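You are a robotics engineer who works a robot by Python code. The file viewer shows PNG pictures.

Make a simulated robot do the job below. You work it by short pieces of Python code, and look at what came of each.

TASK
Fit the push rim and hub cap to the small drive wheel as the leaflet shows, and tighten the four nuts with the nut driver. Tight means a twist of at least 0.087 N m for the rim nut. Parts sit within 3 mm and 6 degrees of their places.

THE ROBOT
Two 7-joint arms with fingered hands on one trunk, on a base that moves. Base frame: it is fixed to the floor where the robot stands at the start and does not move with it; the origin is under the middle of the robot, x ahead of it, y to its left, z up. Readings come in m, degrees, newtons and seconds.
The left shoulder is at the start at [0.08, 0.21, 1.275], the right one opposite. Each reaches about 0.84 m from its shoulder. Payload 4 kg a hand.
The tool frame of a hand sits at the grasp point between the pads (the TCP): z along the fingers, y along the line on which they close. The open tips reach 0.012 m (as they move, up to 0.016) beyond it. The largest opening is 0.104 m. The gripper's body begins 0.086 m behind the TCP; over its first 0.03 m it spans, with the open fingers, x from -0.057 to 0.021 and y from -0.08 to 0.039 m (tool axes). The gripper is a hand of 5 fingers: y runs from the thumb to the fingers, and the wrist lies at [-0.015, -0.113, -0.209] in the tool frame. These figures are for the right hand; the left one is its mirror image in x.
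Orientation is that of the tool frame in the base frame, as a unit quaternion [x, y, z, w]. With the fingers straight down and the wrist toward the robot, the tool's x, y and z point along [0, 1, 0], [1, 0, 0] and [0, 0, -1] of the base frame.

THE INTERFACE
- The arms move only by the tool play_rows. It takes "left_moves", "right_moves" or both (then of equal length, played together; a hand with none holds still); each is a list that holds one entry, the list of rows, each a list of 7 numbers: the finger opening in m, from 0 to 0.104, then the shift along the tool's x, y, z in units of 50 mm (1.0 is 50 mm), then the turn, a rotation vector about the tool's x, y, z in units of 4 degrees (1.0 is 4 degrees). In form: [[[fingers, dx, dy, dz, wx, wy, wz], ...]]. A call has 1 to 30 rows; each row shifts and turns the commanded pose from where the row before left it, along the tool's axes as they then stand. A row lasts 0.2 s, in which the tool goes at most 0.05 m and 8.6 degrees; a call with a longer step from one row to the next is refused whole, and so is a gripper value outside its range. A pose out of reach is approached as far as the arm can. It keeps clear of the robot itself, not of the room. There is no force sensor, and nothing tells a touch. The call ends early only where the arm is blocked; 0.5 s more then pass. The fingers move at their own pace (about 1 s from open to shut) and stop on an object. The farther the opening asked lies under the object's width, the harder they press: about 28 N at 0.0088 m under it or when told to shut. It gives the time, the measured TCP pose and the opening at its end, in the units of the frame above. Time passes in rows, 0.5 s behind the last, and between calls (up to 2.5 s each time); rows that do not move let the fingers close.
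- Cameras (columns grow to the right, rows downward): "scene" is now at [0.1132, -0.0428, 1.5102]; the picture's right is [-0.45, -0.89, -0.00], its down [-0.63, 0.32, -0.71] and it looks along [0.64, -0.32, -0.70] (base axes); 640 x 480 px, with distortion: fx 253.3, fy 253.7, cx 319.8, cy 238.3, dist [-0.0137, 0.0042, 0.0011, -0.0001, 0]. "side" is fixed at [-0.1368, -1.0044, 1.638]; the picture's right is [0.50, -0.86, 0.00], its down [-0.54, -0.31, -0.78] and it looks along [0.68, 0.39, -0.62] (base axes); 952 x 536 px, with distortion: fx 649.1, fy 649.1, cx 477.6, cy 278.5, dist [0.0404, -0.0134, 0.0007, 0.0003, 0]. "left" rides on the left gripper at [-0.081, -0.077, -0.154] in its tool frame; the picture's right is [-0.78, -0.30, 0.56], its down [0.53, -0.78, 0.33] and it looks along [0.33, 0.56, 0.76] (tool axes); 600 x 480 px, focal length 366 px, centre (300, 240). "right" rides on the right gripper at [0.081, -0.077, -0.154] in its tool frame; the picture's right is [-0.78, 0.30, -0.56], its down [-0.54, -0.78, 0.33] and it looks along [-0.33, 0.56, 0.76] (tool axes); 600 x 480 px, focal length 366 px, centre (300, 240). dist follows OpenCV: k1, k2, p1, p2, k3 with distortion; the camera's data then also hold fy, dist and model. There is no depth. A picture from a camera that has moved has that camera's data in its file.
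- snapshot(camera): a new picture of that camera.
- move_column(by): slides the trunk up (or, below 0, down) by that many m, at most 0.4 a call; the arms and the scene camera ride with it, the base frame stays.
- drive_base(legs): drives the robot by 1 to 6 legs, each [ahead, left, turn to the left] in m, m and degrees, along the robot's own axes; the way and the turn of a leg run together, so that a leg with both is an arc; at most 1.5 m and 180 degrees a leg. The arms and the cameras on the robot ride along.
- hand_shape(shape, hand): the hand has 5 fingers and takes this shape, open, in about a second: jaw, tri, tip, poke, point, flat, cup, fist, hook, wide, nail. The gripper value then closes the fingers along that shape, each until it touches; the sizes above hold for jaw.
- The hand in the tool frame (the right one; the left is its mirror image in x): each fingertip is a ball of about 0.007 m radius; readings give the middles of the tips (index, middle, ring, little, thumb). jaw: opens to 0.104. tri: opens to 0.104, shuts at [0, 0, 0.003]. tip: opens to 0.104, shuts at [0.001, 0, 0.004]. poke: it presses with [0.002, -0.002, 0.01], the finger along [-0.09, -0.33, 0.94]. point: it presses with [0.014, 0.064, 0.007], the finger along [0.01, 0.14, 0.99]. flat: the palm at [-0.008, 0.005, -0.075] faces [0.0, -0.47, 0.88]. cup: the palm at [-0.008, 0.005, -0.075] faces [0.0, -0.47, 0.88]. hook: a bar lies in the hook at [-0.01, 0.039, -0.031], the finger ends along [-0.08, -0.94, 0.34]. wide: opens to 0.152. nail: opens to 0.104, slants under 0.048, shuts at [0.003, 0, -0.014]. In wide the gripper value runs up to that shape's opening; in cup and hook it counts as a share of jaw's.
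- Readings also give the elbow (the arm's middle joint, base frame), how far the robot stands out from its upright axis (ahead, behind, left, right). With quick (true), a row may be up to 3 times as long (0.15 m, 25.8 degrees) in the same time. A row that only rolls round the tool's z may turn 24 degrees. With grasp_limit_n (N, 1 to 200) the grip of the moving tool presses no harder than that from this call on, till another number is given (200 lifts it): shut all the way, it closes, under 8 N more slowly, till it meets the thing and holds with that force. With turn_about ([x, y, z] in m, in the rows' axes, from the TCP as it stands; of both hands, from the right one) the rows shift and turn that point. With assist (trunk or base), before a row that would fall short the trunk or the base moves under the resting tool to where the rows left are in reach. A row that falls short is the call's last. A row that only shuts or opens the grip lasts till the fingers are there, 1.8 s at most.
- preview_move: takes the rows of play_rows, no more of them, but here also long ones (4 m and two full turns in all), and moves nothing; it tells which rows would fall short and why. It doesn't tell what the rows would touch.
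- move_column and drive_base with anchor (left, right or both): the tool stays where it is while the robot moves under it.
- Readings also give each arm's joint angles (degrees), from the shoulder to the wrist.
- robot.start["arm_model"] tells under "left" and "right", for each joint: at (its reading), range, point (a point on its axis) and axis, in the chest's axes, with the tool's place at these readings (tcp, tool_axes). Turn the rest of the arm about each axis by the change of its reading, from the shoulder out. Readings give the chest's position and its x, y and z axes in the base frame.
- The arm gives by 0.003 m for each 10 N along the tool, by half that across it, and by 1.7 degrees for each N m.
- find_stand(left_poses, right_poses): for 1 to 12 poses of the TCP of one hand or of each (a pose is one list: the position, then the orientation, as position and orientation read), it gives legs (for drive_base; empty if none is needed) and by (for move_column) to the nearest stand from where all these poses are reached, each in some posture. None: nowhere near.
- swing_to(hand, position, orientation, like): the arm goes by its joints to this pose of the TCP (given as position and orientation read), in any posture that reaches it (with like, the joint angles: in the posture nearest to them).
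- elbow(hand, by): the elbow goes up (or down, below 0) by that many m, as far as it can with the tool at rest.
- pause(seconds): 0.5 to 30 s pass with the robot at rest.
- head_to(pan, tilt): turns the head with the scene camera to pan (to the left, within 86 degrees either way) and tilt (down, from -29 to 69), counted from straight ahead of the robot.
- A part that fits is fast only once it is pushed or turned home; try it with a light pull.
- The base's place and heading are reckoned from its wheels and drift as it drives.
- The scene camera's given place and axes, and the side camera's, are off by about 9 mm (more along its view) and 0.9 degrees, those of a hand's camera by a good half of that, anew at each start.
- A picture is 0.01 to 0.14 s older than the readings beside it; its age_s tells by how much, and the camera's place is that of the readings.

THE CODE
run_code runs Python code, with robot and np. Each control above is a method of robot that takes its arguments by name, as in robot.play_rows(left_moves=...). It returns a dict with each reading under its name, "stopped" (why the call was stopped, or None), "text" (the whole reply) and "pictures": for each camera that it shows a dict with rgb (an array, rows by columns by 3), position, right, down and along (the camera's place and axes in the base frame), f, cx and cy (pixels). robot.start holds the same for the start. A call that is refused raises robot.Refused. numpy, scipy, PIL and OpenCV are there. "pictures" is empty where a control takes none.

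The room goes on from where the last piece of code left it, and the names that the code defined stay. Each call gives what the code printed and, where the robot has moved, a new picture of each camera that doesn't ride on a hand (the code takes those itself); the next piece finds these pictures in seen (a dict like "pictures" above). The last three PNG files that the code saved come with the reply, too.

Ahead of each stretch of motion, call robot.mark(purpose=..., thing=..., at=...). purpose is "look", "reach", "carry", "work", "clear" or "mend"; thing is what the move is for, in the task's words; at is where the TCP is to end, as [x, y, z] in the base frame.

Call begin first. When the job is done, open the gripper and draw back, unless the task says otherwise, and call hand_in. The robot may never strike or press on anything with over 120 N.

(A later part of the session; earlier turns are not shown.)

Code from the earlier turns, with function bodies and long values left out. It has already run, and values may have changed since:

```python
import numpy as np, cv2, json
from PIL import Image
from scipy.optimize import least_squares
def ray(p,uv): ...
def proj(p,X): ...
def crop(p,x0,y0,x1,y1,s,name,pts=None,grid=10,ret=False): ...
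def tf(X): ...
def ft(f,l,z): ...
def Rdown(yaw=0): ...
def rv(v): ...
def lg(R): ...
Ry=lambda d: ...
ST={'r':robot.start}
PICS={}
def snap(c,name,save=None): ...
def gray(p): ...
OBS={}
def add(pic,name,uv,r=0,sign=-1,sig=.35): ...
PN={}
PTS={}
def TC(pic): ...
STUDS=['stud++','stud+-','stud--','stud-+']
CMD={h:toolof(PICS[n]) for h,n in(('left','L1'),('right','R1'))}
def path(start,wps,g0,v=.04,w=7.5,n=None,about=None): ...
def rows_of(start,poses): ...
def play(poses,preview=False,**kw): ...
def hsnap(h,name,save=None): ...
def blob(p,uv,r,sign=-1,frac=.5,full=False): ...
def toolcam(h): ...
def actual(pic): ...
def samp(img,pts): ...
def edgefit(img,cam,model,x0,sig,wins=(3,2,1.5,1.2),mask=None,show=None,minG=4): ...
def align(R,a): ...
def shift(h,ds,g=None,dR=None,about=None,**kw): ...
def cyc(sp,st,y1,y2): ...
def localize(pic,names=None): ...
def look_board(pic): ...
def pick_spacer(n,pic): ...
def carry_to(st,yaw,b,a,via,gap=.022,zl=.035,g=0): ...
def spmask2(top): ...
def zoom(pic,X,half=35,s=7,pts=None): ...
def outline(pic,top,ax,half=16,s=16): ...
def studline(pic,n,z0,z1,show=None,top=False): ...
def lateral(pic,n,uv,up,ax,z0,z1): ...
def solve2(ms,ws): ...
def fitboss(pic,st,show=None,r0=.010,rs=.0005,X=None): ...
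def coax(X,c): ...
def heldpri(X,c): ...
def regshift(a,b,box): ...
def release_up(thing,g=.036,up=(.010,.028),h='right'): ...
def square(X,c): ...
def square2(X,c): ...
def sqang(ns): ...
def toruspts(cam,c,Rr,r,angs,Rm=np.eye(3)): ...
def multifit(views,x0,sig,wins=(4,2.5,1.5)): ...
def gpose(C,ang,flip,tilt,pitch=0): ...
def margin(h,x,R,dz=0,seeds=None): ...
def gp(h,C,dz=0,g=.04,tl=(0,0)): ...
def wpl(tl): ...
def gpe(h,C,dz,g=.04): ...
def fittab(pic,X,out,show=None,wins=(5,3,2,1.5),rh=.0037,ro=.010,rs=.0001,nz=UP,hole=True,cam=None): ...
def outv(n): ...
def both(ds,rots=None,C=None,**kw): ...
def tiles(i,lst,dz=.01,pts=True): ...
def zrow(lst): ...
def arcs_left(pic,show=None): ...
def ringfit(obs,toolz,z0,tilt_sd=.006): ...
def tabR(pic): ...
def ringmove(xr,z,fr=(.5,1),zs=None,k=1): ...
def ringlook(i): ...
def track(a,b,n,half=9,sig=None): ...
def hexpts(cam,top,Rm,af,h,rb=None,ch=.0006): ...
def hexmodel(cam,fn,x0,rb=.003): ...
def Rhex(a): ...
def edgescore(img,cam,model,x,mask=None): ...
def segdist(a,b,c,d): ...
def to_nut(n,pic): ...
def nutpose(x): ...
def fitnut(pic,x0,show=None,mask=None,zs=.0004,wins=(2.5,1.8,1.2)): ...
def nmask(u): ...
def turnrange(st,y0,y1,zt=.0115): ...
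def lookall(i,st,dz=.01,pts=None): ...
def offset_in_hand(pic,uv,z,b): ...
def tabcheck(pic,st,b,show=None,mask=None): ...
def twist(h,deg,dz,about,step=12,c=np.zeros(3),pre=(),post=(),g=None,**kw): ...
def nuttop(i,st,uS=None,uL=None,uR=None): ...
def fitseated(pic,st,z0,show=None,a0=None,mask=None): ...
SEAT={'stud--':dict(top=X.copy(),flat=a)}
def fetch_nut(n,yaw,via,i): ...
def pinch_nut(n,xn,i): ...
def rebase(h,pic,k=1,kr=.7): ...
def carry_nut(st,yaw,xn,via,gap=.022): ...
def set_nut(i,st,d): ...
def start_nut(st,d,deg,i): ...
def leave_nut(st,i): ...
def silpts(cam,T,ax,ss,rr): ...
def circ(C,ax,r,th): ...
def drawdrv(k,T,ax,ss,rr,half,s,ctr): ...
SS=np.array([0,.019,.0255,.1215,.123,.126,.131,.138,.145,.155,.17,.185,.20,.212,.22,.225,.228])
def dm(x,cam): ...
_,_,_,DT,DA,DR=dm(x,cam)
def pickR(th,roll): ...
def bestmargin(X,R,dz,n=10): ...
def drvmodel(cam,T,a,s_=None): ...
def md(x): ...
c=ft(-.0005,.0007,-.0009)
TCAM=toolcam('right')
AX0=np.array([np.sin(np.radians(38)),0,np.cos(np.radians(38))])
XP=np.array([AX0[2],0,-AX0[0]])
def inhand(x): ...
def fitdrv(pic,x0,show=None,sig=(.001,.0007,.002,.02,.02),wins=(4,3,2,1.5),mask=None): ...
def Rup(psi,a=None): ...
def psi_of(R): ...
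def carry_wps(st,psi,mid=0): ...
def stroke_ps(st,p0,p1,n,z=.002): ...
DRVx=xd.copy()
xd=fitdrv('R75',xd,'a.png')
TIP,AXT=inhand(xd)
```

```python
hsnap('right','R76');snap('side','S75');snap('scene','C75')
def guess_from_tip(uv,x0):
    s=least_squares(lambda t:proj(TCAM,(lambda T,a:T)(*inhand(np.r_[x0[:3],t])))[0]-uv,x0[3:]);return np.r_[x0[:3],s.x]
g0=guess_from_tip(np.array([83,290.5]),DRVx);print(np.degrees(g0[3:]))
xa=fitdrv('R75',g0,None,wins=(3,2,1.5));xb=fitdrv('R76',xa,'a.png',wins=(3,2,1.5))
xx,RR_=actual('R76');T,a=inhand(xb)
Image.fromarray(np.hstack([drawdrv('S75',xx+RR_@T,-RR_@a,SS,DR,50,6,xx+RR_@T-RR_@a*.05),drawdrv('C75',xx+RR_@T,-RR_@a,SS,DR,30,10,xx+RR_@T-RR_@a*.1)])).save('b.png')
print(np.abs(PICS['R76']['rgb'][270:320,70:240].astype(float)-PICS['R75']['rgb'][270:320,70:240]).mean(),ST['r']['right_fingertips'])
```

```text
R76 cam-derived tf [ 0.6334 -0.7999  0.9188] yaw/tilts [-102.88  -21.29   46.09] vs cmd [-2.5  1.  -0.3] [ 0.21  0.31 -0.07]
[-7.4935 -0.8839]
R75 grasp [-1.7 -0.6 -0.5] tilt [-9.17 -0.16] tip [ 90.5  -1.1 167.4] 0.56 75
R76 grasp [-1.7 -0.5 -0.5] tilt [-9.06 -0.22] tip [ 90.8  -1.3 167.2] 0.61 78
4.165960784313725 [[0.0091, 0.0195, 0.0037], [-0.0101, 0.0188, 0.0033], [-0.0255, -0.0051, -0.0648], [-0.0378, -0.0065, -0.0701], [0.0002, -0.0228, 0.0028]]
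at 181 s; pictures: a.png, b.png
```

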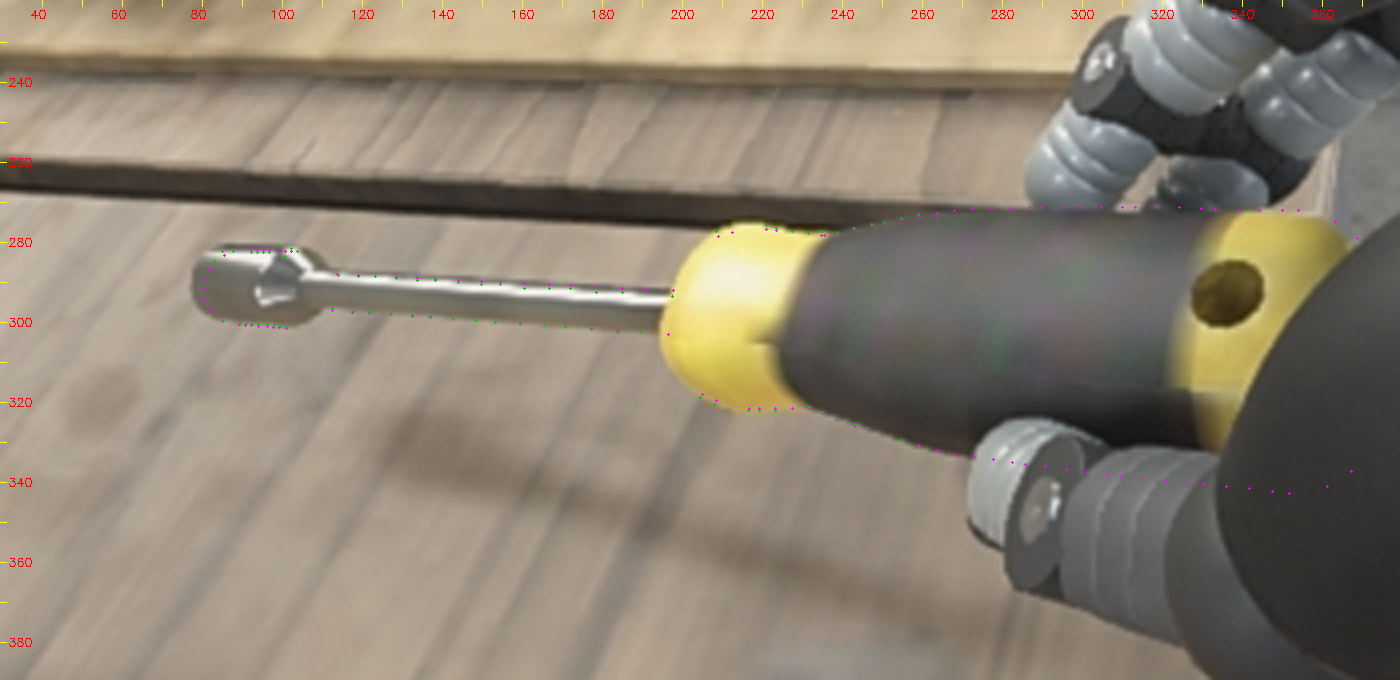

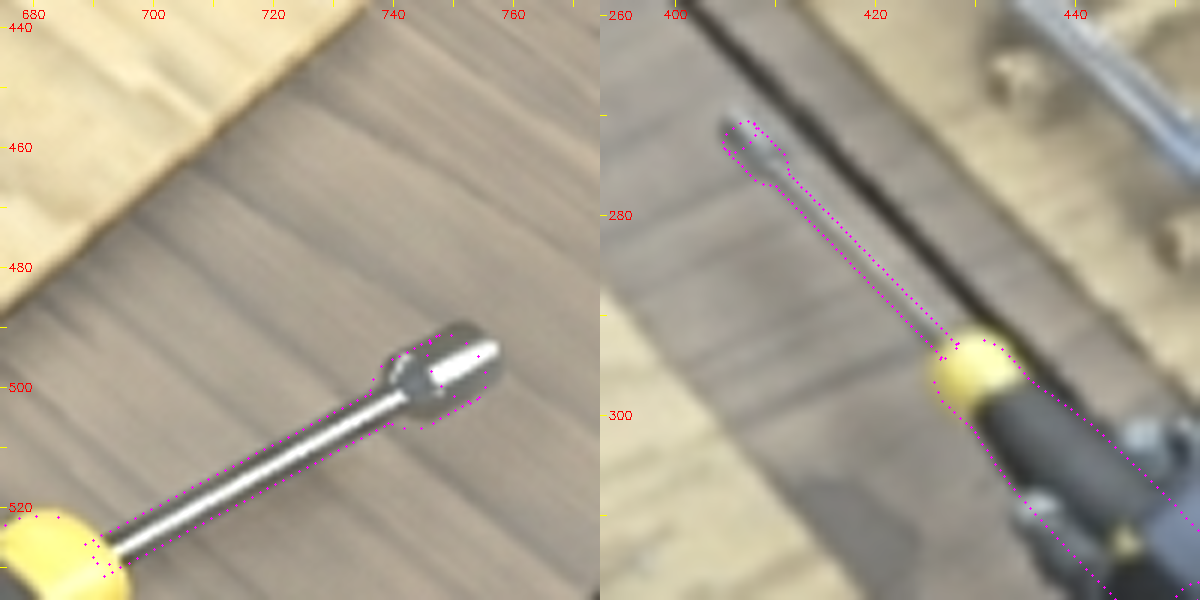

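```python
xd=fitdrv('R76',xb+[0,0,.0025,0,0],None,wins=(3,2,1.5));TIP,AXT=inhand(xd)
def Rup(psi,a=None):
    a=AXT if a is None else a
    return align(Rdown(psi)@Ry(-np.degrees(np.arctan2(a[0],a[2]))),a)
wps=carry_wps('stud+-',132)[1:];wps[-1]=(wps[-1][0]+[0,0,.008],)+wps[-1][1:]
ps=path(CMD['right'],wps,0,n=30,about=TIP)
rows=np.array(rows_of(CMD['right'],ps));mr=np.linalg.norm(rows[:,4:],axis=1).max()*4;t=play({'right':ps},True).split('\n')[0];print(np.linalg.norm(rows[:,1:4],axis=1).max()*50,mr,t)
if t.startswith('every') and mr<8.55:
    play({'right':ps});print(ST['r']['right_joint angles'])
    lookall(77,'stud+-',.02);Image.fromarray(cv2.resize(PICS['R77']['rgb'],None,fx=2,fy=2,interpolation=cv2.INTER_CUBIC)).save('a.png')
```

```text
R76 grasp [-1.9 -0.4 -0.7] tilt [-8.36 -0.57] tip [ 92.5  -2.3 166.1] 0.64 85
39.60161837940804 8.509829799548228 every row is in reach
right t 189.1 tf [ 0.9446 -0.3947  1.1484] yaw/tilts [129.49   9.24 -28.71] err [-1.3  0.1  0.3] w 0.0228 stop None
[8.9, 63.0, 8.0, 40.2, 40.7, -115.6, -139.9]
R77 cam-derived tf [ 0.945  -0.3929  1.1479] yaw/tilts [129.62   9.41 -28.66] vs cmd [-1.   1.9 -0.2] [ 0.27 -0.25  0.22]
L77 cam-derived tf [0.7996 0.0451 1.0484] yaw/tilts [-59.98 -27.13 -11.3 ] vs cmd [-0.  -0.5  0. ] [ 0.04 -0.   -0.01]
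at 189 s; pictures: scene, side, c.png, a.png
```

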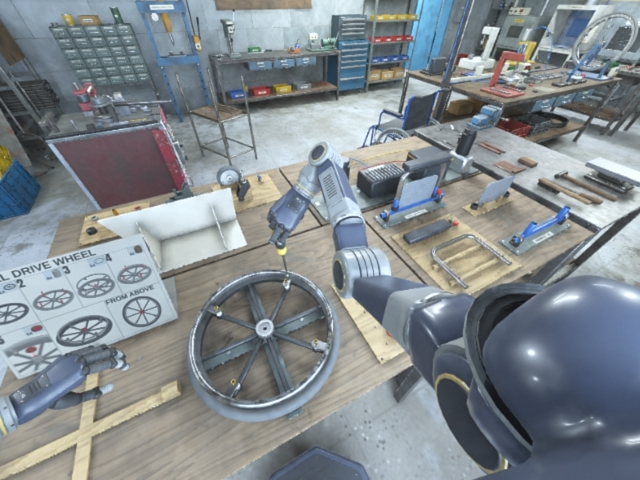

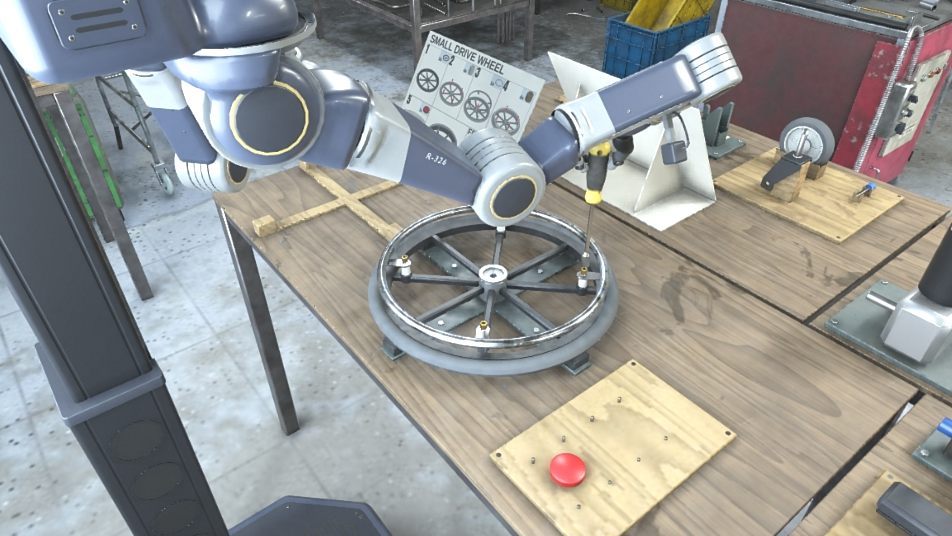

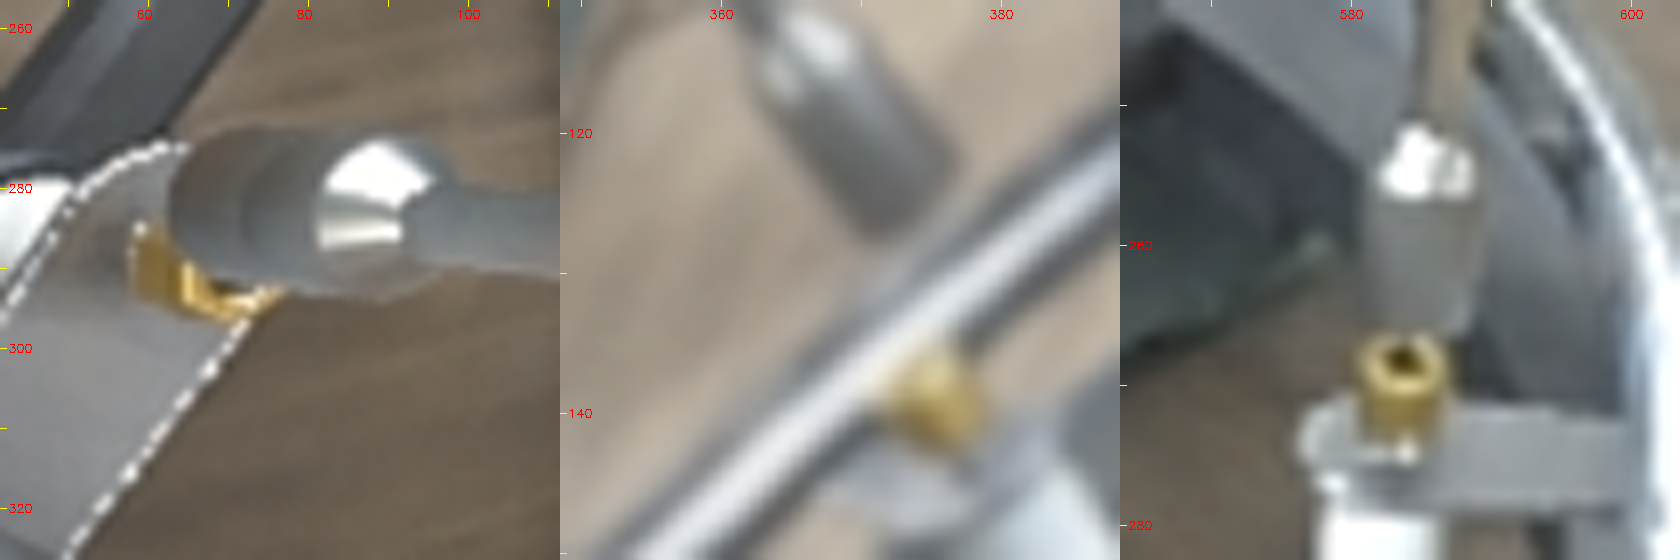

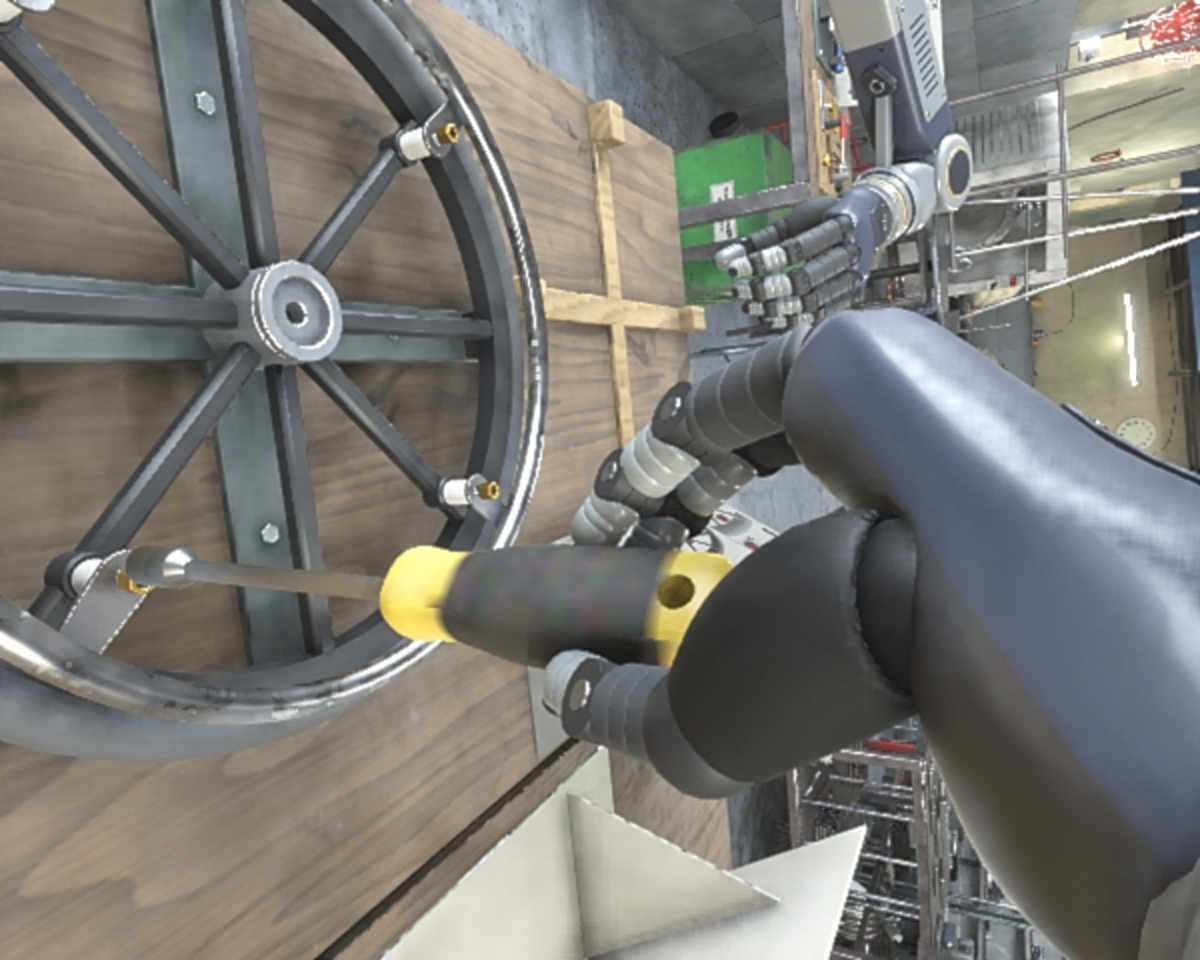

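```python
NZ={st:PTS[st][2]+h for st,h in(('stud--',.00835),('stud+-',.00835),('stud++',.0089),('stud-+',.009))}
for st in STUDS: PTS['n'+st[4:]]=np.r_[PTS[st][:2],NZ[st]]
def sheet(pic,names,half=12,s=12):
    c=TC(pic);ims=[]
    for n in names:
        u=proj(c,PTS[n])[0];h_,w_=c['rgb'].shape[:2]
        if 0<u[0]<w_ and 0<u[1]<h_:
            x0=int(np.clip(u[0]-half,0,w_-2*half));y0=int(np.clip(u[1]-half,0,h_-2*half));im=crop(c,x0,y0,x0+2*half,y0+2*half,s,None,[u],grid=5,ret=True)
            if (pic,n) in OBS: cv2.circle(im,tuple(np.round((OBS[(pic,n)][0]-[x0-.5,y0-.5])*s).astype(int).tolist()),3,(0,255,0),-1)
        else: im=np.zeros((2*half*s,2*half*s,3),np.uint8)
        cv2.putText(im,pic+' '+n,(4,2*half*s-6),0,.45,(0,255,255),1);ims.append(im)
    return np.hstack(ims)
LM=['n--','n+-','n++','n-+','hub','bolt1','bolt2','bolt3','bolt4']
Image.fromarray(np.vstack([sheet(k,LM,11,8) for k in('R77','R71','L71','L77','S72','S77')])).save('a.png')
```

```text
at 189 s; pictures: a.png
```

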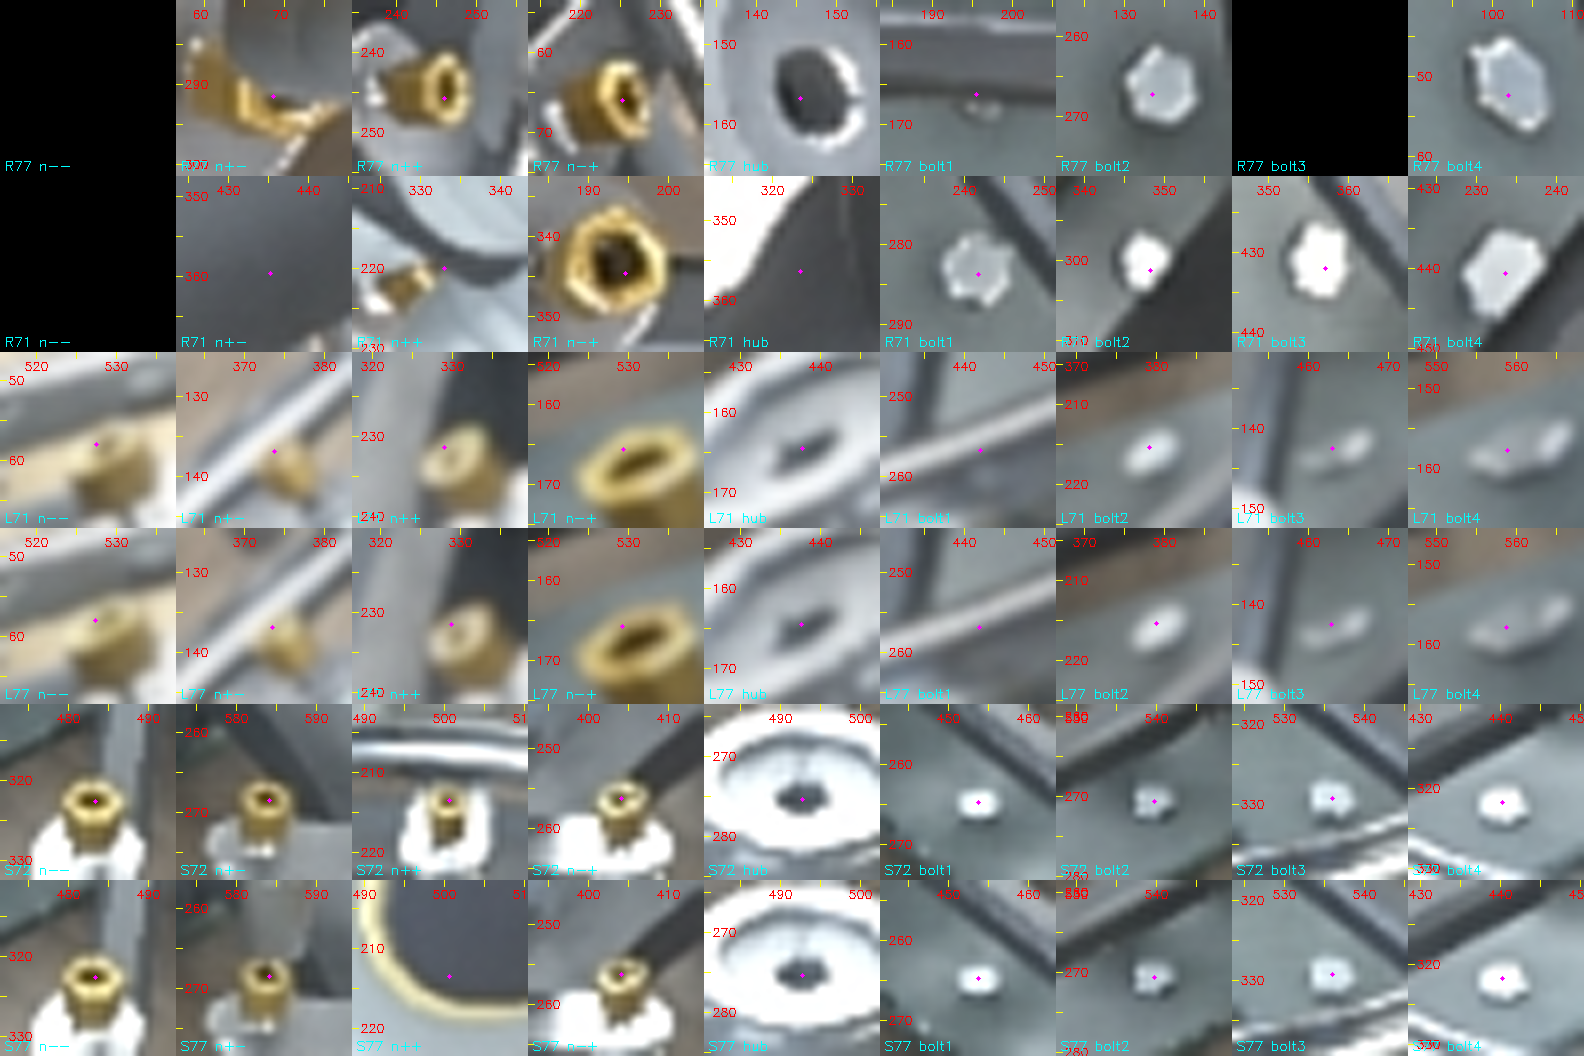

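```python
print(SEAT)
def lmark(pic,names,sig=.35):
    c=TC(pic);off=np.zeros(2)
    for n in names:
        u=proj(c,PTS[n])[0]+off;dist=(PTS[n]-c['position'])@c['along']
        if not(dist>0 and 8<u[0]<c['rgb'].shape[1]-8 and 8<u[1]<c['rgb'].shape[0]-8): continue
        rad={'n':.0042,'h':.0075,'b':.0085}[n[0]]*c['f']/dist
        u2=add(pic,n,u,max(2.2,rad),1 if n[0]=='b' else -1,sig*(1.5 if n[0]!='n' else 1));print(n,np.round(u2-u,1),end=' ')
    print()
lmark('R77',['n++','n-+','hub','bolt2','bolt4']);localize('R77')
lmark('R71',['n-+','bolt1','bolt2','bolt3']);localize('R71')
lmark('S72',LM);lmark('L77',['n-+','hub','bolt2'])
add('L77','n++',(329.6,232.6),sig=.5);add('L77','n+-',(374.2,137.1),sig=.6);add('L77','n--',(528.2,57.9),sig=.6);localize('L77')
Image.fromarray(np.vstack([sheet(k,LM,11,8) for k in('R77','R71','L77','S72')])).save('a.png')
```

```text
{'stud--': {'top': array([ 0.5354, -0.6185,  0.9387]), 'flat': np.float64(56.606704361545916)}, 'stud+-': {'flat': np.float64(22.338462566044115), 'pic': 'R56', 'uv': array([269.0926, 314.1208])}, 'stud++': {'flat': np.float64(13.355073626273388), 'pic': 'R63', 'uv': array([266.3707, 314.1683])}, 'stud-+': {'flat': np.float64(16.29928888313322), 'pic': 'R70', 'uv': array([266.3982, 316.6199])}}
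n++ [ 0.3 -1.1] n-+ [ 0.7 -0.1] hub [ 1.2 -0.6] bolt2 [ 1.3 -1. ] bolt4 [ 0.3 -1.9] 
R77 loc [ 0.3 -1.2 -0.1] [-0.02 -0.01 -0.01] cost 5.3 5
n-+ [-0.9 -1.3] bolt1 [-0.  -0.5] bolt2 [-0.7 -1.2] bolt3 [-0.5 -0.9] 
R71 loc [-0.5 -0.9  0.1] [-0.01  0.01 -0.01] cost 1.8 4
n-- [-0.3  0. ] n+- [-0.2 -0.1] n++ [ 0.1 -0.7] n-+ [-0.2  0. ] hub [ 0.1 -0.1] bolt1 [0.  0.1] bolt2 [-0.2  0. ] bolt3 [-0.  -0.1] bolt4 [0.  0.1] 
n-+ [1.8 2. ] hub [0.6 0.5] bolt2 [0.4 0.5] 
L77 loc [ 0.3 -1.2  1. ] [ 0.   -0.    0.02] cost 4.6 6
at 189 s; pictures: a.png
```

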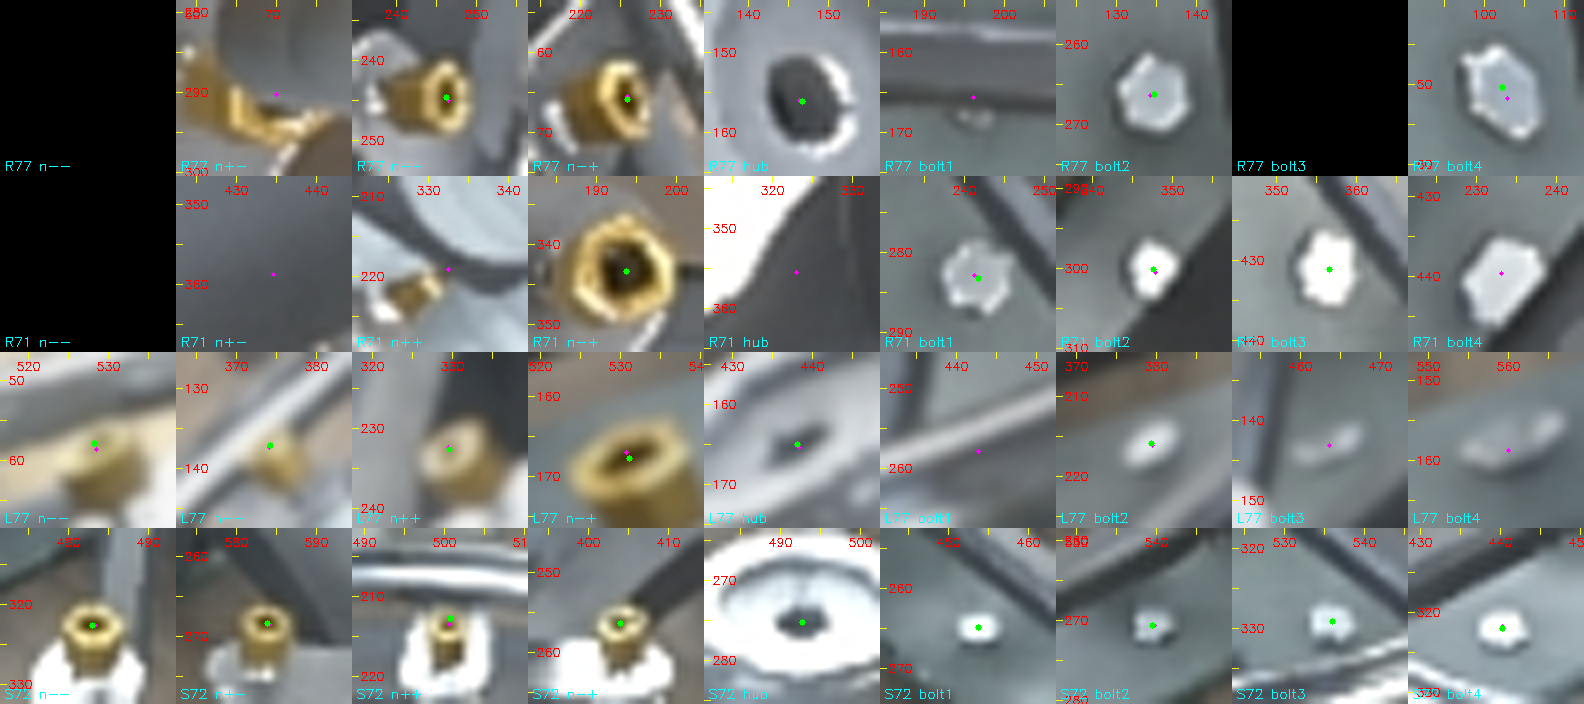

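```python
def multifit(items,x0,sig,wins=(3,2,1.5,1.2),minG=4,xs=None):
    x0=np.array(x0,float);x=x0.copy() if xs is None else np.array(xs,float);sig=np.array(sig,float)
    ims=[cv2.GaussianBlur(it[0].astype(np.float32),(0,0),.55) for it in items]
    for w0 in wins:
        E=[]
        for im,(_,cam,model,mask,ws) in zip(ims,items):
            w=max(1.1,w0*ws);Pm,Tm=model(x);u=proj(cam,Pm);t=proj(cam,Tm)-u;t/=np.linalg.norm(t,axis=1,keepdims=True)+1e-12;n=t[:,::-1]*[1,-1]
            ds=np.arange(-w-.5,w+.51,.1);pr=samp(im,u[:,None]+ds[None,:,None]*n[:,None]);pr=np.log(pr+25)*130
            g=np.linalg.norm(pr[:,10:]-pr[:,:-10],axis=2)/np.sqrt(3);dd=ds[5:-5];i=(g*(1-.45*(dd/w)**2)).argmax(1)
            i=np.array([max(0,k-4)+g[j,max(0,k-4):k+5].argmax() for j,k in enumerate(i)]);G=g[np.arange(len(g)),i]
            ok=(G>minG)&(i>0)&(i<len(dd)-1)&(u[:,0]>2)&(u[:,1]>2)&(u[:,0]<im.shape[1]-3)&(u[:,1]<im.shape[0]-3)
            if mask is not None: ok&=mask(u)
            E.append((u+dd[i][:,None]*n,n,ok,np.clip(G/12,0,1)))
        def res(x): return [(((proj(it[1],it[2](x)[0])-e)*n).sum(1)*wt)[ok] for it,(e,n,ok,wt) in zip(items,E)]
        def f(x):
            r=np.concatenate(res(x))/.45;return np.r_[r/(1+r**2/2)**.375,(x-x0)/sig]
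        s=least_squares(f,x,x_scale=sig,max_nfev=12);x=s.x
    return x,np.sqrt(np.diag(np.linalg.inv(s.jac.T@s.jac))),[(round(float(np.sqrt(np.mean(r**2))),2) if len(r) else None,len(r)) for r in res(x)],E
def overlay(it,x,E,ctr,hw,hh,s):
    img,cam,model=it[:3];u=proj(cam,ctr)[0];h_,w_=img.shape[:2];x0=int(np.clip(u[0]-hw,0,w_-2*hw));y0=int(np.clip(u[1]-hh,0,h_-2*hh));c=crop(img,x0,y0,x0+2*hw,y0+2*hh,s,None,ret=True)
    for a,b,o in zip(proj(cam,model(x)[0]),E[0],E[2]):
        cv2.circle(c,tuple(np.round((a-[x0-.5,y0-.5])*s).astype(int).tolist()),1,(255,0,255),-1)
        if o: cv2.circle(c,tuple(np.round((b-[x0-.5,y0-.5])*s).astype(int).tolist()),1,(0,220,0),-1)
    return c
S_R=np.r_[np.linspace(.002,.019,10),np.linspace(.032,.105,10),np.linspace(.128,.170,12)];S_F=np.r_[np.linspace(.002,.019,12),np.linspace(.03,.115,12),np.linspace(.128,.15,4)]
def fit3(i,x0,st,xs=None,wins=(3,2,1.5,1.2),cams='RLS',show='c.png',sig=(.0005,.0004,.002,.05,.02)):
    xa,Ra=actual(f'R{i}')
    def W(x): T,a=inhand(x[:5]);return xa+x[5:8]+Ra@T,-Ra@a
    items=[]
    for k in cams:
        if k=='R': items.append((PICS[f'R{i}']['rgb'],TCAM,lambda x:(lambda T,a:drvmodel(TCAM,T,-a,S_R))(*inhand(x[:5])),lambda u:u[:,0]<262,1))
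        else: cam=TC(f'{k}{i}');items.append((cam['rgb'],cam,lambda x,cam=cam:drvmodel(cam,*W(x),S_F),None,.6))
    x,sd,rm,E=multifit(items,np.r_[x0,0,0,0],np.r_[sig,[.0003]*3],wins,xs=None if xs is None else np.r_[xs,0,0,0])
    T,a=W(x);print(i,'grasp',np.round(x[:3]*1e3,1),'tilt',np.round(np.degrees(x[3:5]),2),'dpose',np.round(tf(x[5:])*1e3,1),'tip-nut',np.round(tf(T-PTS['n'+st[4:]])*1e3,2),'lean',np.round(np.degrees(tf(a)[:2]),2),rm)
    if show:
        ims=[overlay(it,x,e,inhand(x[:5])[0]-inhand(x[:5])[1]*.012 if k=='R' else T+a*.006,*( (35,35,8) if k=='R' else (20,20,14))) for k,it,e in zip(cams,items,E)]
        Image.fromarray(np.hstack(ims)).save(show)
    return x[:5],T,a
PN['L77b']=PN['L77']
g0=guess_from_tip(np.array([69.5,283.5]),xd*[1,1,0,1,1]+[0,0,.001,0,0]);print(np.degrees(g0[3:]))
xd,T,a=fit3(77,g0,'stud+-')
_=fit3(77,xd,'stud+-',cams='R',show=None);_=fit3(77,xd,'stud+-',cams='RL',show=None);_=fit3(77,xd,'stud+-',cams='RS',show=None)
```

```text
[-4.2469 -1.282 ]
77 grasp [-2.3 -0.5  1.5] tilt [-4.53 -0.77] dpose [-0.   0.1 -0.2] tip-nut [-8.48 -6.92 17.29] lean [2.5  2.36] [(0.57, 67), (0.44, 63), (0.4, 54)]
77 grasp [-2.3 -0.8 -1.2] tilt [-4.02 -0.84] dpose [0. 0. 0.] tip-nut [-8.99 -8.28 20.23] lean [2.83 2.75] [(0.5, 64)]
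77 grasp [-2.5 -0.6  1.4] tilt [-4.47 -0.72] dpose [ 0.1  0.1 -0.1] tip-nut [-8.39 -6.91 17.48] lean [2.58 2.36] [(0.56, 66), (0.4, 62)]
77 grasp [-2.4 -0.5  2.2] tilt [-4.59 -0.73] dpose [-0.2 -0.1 -0.3] tip-nut [-8.57 -6.84 16.52] lean [2.48 2.29] [(0.58, 67), (0.41, 57)]
at 189 s; pictures: c.png
```

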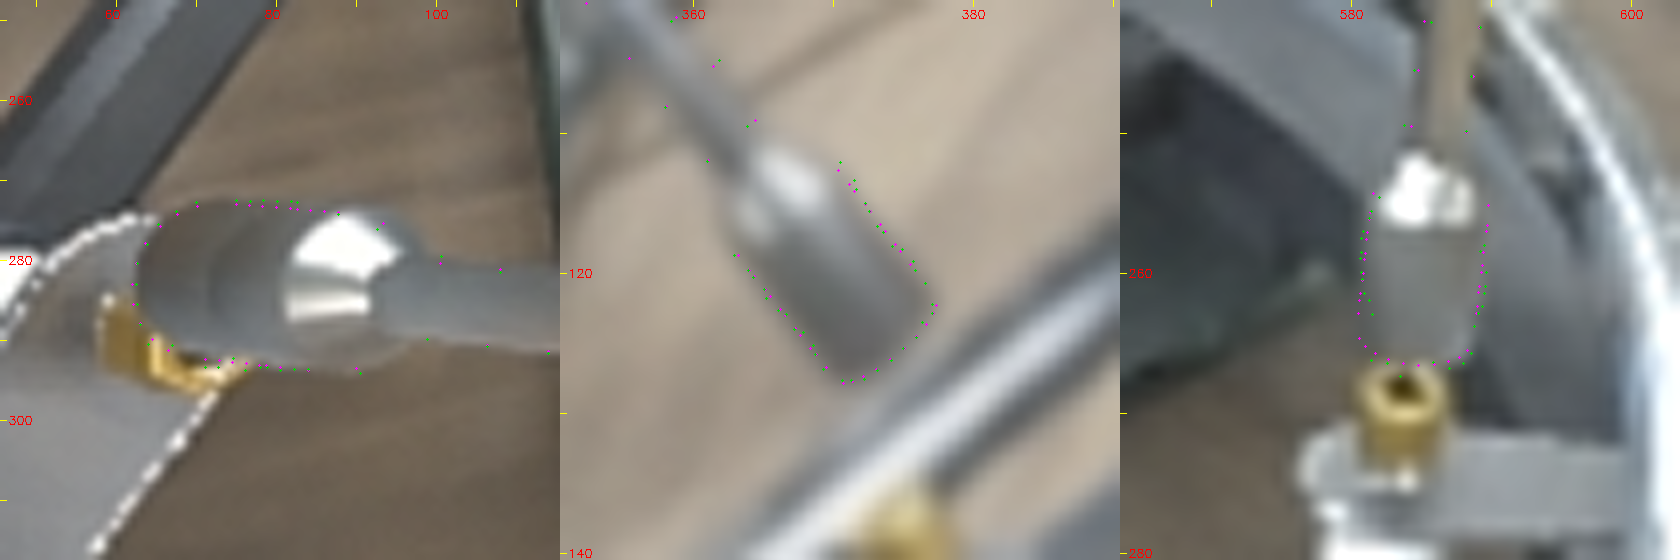

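```python
DR[:2]=.00745
xd,T,a=fit3(77,xd,'stud+-',show=None);TIP,AXT=inhand(xd)
def hole(pic,x,uv=(339,296)):
    """azimuth (deg, from the tool's x' toward y) and station of the hang hole"""
    p=PICS[pic];g=p['rgb'].astype(np.float32);u0,v0=int(uv[0]),int(uv[1]);w=g[v0-26:v0+27,u0-14:u0+15]
    u=blob(p,uv,12,-1);T,a=inhand(x);o,d=ray(TCAM,u)
    s=least_squares(lambda t:[np.linalg.norm(np.cross(o+d*t[0]-T,a))-.0158],[.15]).x[0];P=o+d*s-T;r=P-a*(P@a);xp=np.array([a[2],0,-a[0]]);xp/=np.linalg.norm(xp)
    return np.round(u,1),round(np.degrees(np.arctan2(r@np.cross(a,xp),r@xp)),1),round(-P@a*1e3,1)
for k,x_,uv in(('R74',DRVx,(342,298)),('R76',xb,(336,293)),('R77',xd,(338,296))): print(k,hole(k,x_,uv))
Image.fromarray(np.hstack([crop(PICS[k],315,265,375,335,8,None,ret=True) for k in('R74','R76','R77')])).save('a.png')
N=PTS['n+-']
for p0,p1 in((135,-55),(130,-60),(128,-65)):
    ps=[(N+[0,0,.003]-Rup(p0)@TIP,Rup(p0),0)]+stroke_ps('stud+-',p0,p1,24,z=0.0)
    print(p0,p1,play({'right':ps},True).split('\n')[0])
```

```text
77 grasp [-2.6 -0.6  1.1] tilt [-4.44 -0.69] dpose [-0.  -0.1 -0.2] tip-nut [-8.53 -6.83 17.6 ] lean [2.62 2.36] [(0.49, 66), (0.4, 61), (0.4, 54)]
R74 (array([341.3, 298.6]), np.float64(-8.3), np.float64(213.9))
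R76 (array([336.3, 293. ]), np.float64(-8.1), np.float64(215.2))
R77 (array([335.7, 295.2]), np.float64(-7.1), np.float64(214.3))
135 -55 every row is in reach
130 -60 every row is in reach
128 -65 right hand would fall short: row 25 (row 25: joint 4 at its end (1 is at the shoulder); short by 0.001 m and 5.0 degrees; no clear posture reaches the last pose from here; it does with the base 0.1 m ahead and 0.0 to the left; it does with the tool turned by [2.0, -30.0, 0.0] degrees about the base axes; with assist the robot looks for a place from which the rows are in reach)
at 189 s; pictures: scene, side, a.png
```

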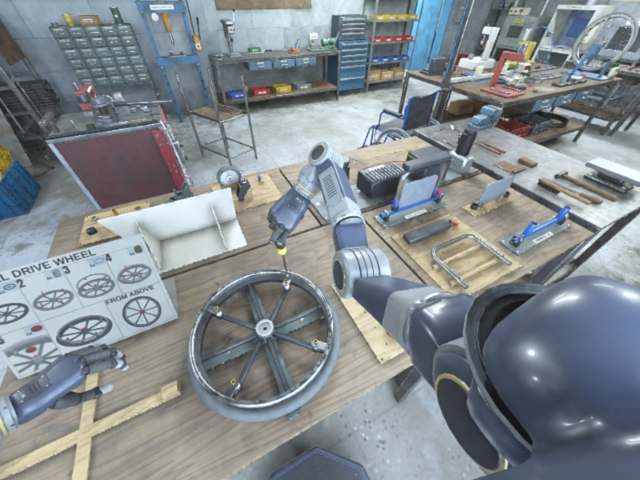

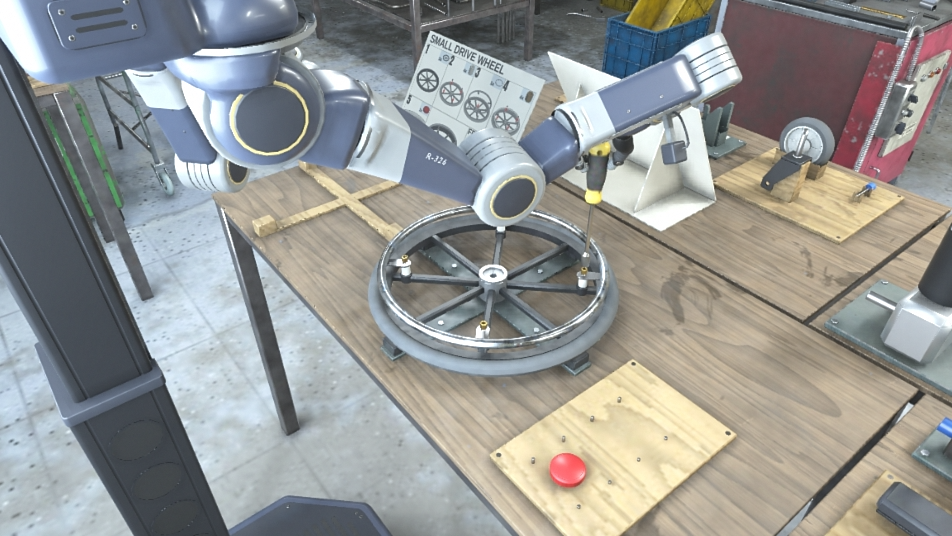

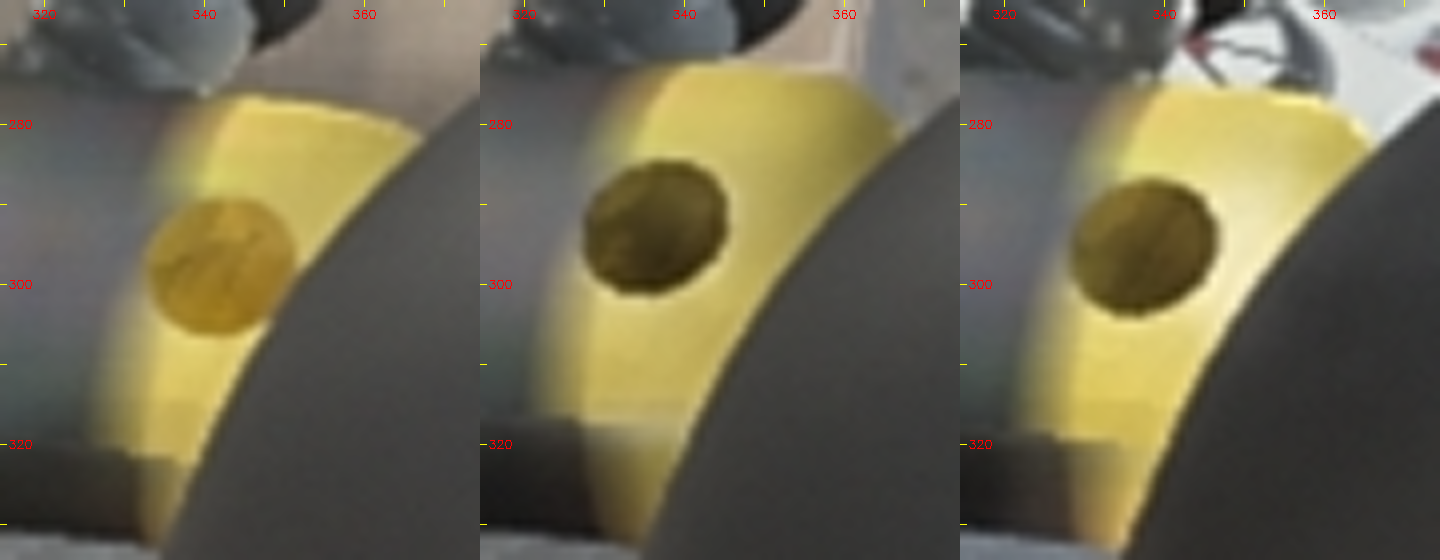

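```python
st='stud+-';N=PTS['n+-']
robot.mark(purpose='reach',thing='rim nut',at=(N-Rup(134)@TIP).tolist())
xa,Ra=actual('R77');CMD['right']=(T-Ra@TIP,Ra)
R1=Rup(134)
play({'right':path(CMD['right'],[(N+[0,0,.008]-R1@TIP,R1,0),(N+[0,0,.0035]-R1@TIP,R1,0)],0,n=4,about=TIP)})
def look3(i):
    hsnap('right',f'R{i}');snap('left',f'L{i}');snap('side',f'S{i}')
def loc_R(pic,skip=()):
    c=TC(pic);names=[]
    for n in LM:
        if n in skip: continue
        X=PTS[n];u=proj(c,X)[0]
        if (X-c['position'])@c['along']<.05 or not(10<u[0]<270 and 10<u[1]<470): continue
        if u[0]>50 and abs(u[1]-(283+(u[0]-70)*.08))<(16 if u[0]<180 else 36): continue
        if n.startswith('bolt'):
            # hidden behind a spoke, the hub or a ring?
            o=c['position'];hid=False
            for z in(.888,.897,.906):
                q=tf(X+(o-X)*(z-X[2])/(o[2]-X[2])-PTS['hub'])[:2];r=np.hypot(*q);an=np.arctan2(q[1],q[0]);dl=abs(r*np.sin((an+np.pi/8)%(np.pi/4)-np.pi/8))
                if (z<.9 and dl<.016) or r<.04 or r>.175: hid=True
            if hid: continue
        names.append(n)
    lmark(pic,names);localize(pic);return names
def loc_L(pic,ref='L77'):
    a,b=TC(ref),PICS[pic];A=cv2.GaussianBlur(gray(a).astype(np.float32),(0,0),1);B=cv2.GaussianBlur(gray(b).astype(np.float32),(0,0),1);sh=[]
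    for n in('hub','bolt2','bolt4','n-+','n++','n--','n+-'):
        X=PTS[n]+([0,0,-.025] if n[0]=='n' else 0);u=proj(a,X)[0].astype(int);h=13;Wm=np.array([[1,0,u[0]-h],[0,1,u[1]-h]],np.float32)
        try: cc,Wm=cv2.findTransformECC(A[u[1]-h:u[1]+h+1,u[0]-h:u[0]+h+1],B,Wm,cv2.MOTION_TRANSLATION,(3,60,1e-5),None,1)
        except cv2.error: continue
        if cc>.93: sh.append(Wm[:,2]-(u-h))
    s=np.median(sh,axis=0);p=PICS[pic]
    for k in('position','right','down','along'): p[k]=PICS[ref][k]
    p.pop('_R',None);PN[pic]=PN[ref].copy();PN[pic][3:]+=(a['right']*s[1]-a['down']*s[0])/a['f']
    return s,len(sh)
look3(78);loc_R('R78',['n+-']);print(loc_L('L78'),proj(TC('L78'),N)-proj(TC('L77'),N))
xd,T,a=fit3(78,xd,st);print(ST['r']['right_joint angles'])
Image.fromarray(sheet('R78',LM,11,8)).save('a.png')
```

```text
right t 190.4 tf [ 0.9433 -0.3937  1.1351] yaw/tilts [130.58  10.63 -32.05] err [-2.1  1.5  1.4] w 0.0228 stop None
R78 cam-derived tf [ 0.9436 -0.3957  1.1336] yaw/tilts [130.53  10.68 -32.04] vs cmd [-1.8 -0.6 -0.1] [-0.15 -0.09 -0.24]
n++ [-0.8 -1.6] n-+ [-0.3 -1.3] hub [-0.6 -1.8] bolt2 [-0.2 -1.4] bolt4 [-1.5 -3.8] 
R78 loc [ 1.4 -0.3  0.3] [ 0.   -0.04 -0.03] cost 6.4 5
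(array([ 0.0733, -0.0584]), 7) [[ 0.0796 -0.0672]]
78 grasp [-2.5 -0.4  2.2] tilt [-4.15 -0.48] dpose [0.2 0.2 0.1] tip-nut [-1.01 -0.76  2.81] lean [0.19 0.15] [(0.48, 58), (0.45, 56), (0.38, 54)]
[9.6, 60.7, 8.5, 40.6, 41.8, -114.4, -144.5]
at 190 s; pictures: scene, side, c.png, a.png
```

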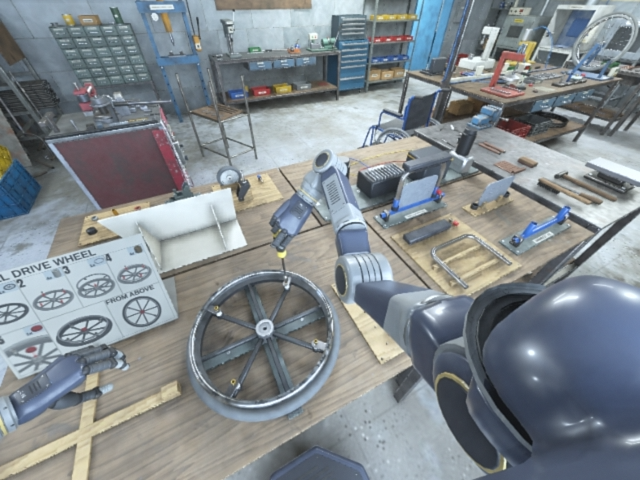

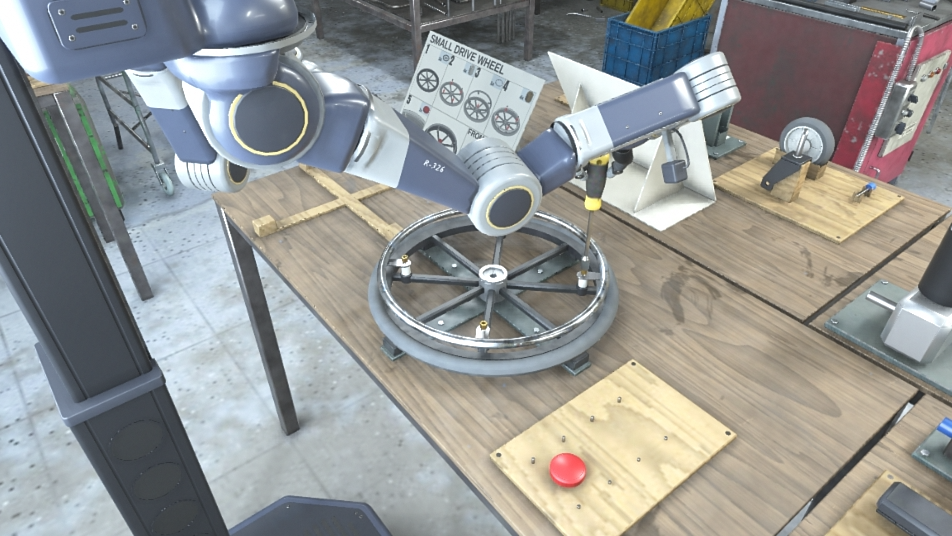

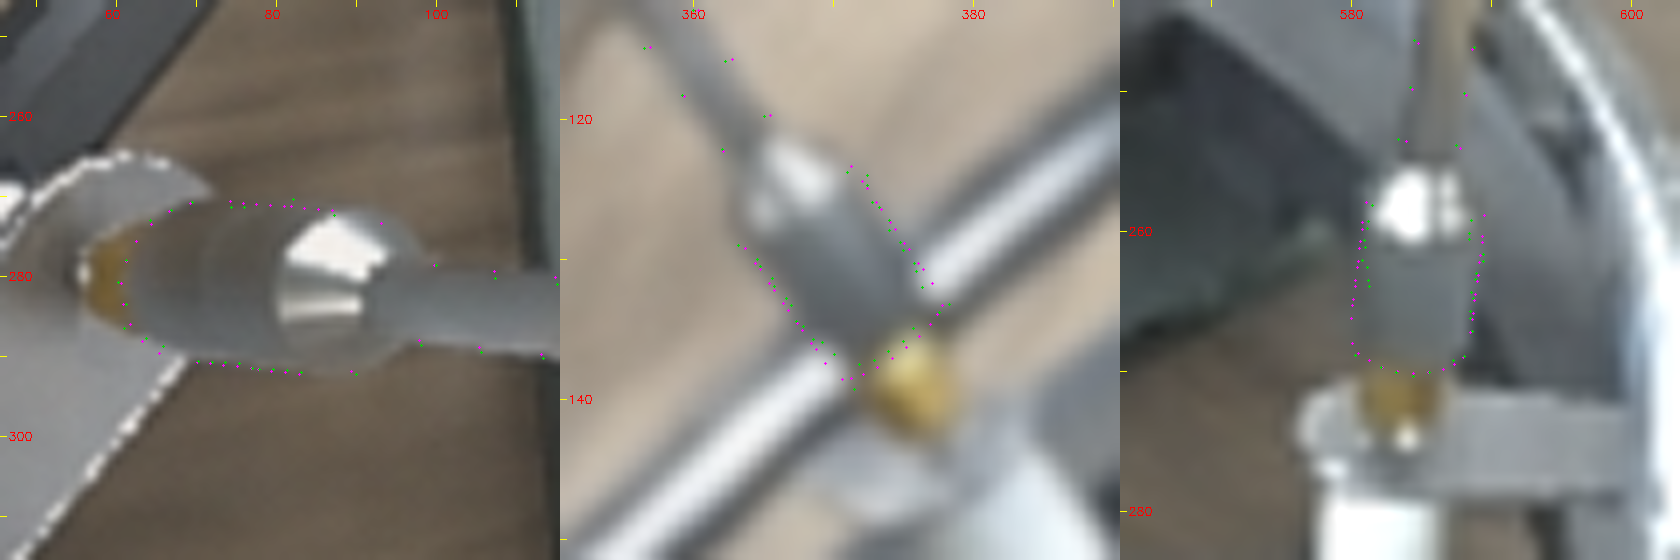

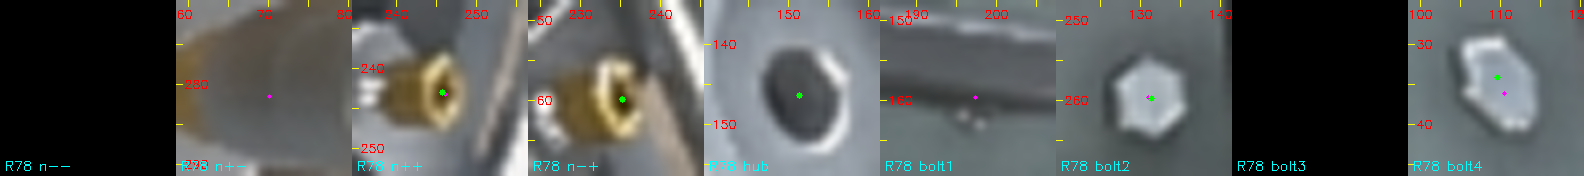

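```python
TIP,AXT=inhand(xd)
dd=T-N;c=np.r_[-dd[:2]*.9,0]
robot.mark(purpose='work',thing='rim nut',at=(CMD['right'][0]-[0,0,.011]).tolist())
shift('right',[c+[0,0,-.001],c+[0,0,-.003],c+[0,0,-dd[2]-.0027]])
def see(i,st,show='c.png',x0=None):
    global xd,T,a
    look3(i);loc_R(f'R{i}',['n'+st[4:],'bolt4'] if st=='stud+-' else ['n'+st[4:]]);loc_L(f'L{i}')
    xd,T,a=fit3(i,xd if x0 is None else x0,st,show=show);print('hole',hole(f'R{i}',xd,(336,295)),'psi %.1f'%psi_of(actual(f'R{i}')[1]),ST['r']['right_joint angles'])
see(79,st)
```

```text
right t 191.5 tf [ 0.9457 -0.3933  1.1283] yaw/tilts [130.58  10.67 -31.9 ] err [-0.6  1.2  0.1] w 0.0229 stop None
R79 cam-derived tf [ 0.9467 -0.3944  1.1279] yaw/tilts [130.55  10.67 -31.9 ] vs cmd [ 0.3  0.1 -0.3] [-0.23  0.03 -0.24]
n++ [-0.7 -0.1] n-+ [-0.4  0.3] hub [-0.1  0.1] bolt2 [-0.1  0.3] 
R79 loc [-0.1 -0.2  0.5] [ 0.01 -0.    0.  ] cost 1.0 4
79 grasp [-2.5 -0.4  2.6] tilt [-4.28 -0.4 ] dpose [ 0.2  0.1 -0. ] tip-nut [ 0.26  0.25 -3.19] lean [0.26 0.12] [(0.6, 58), (0.45, 57), (0.4, 51)]
hole (array([335.4, 294.9]), np.float64(-7.1), np.float64(215.7)) psi 133.8 [9.6, 60.6, 8.3, 39.7, 41.7, -113.7, -145.2]
at 192 s; pictures: scene, side, c.png
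```

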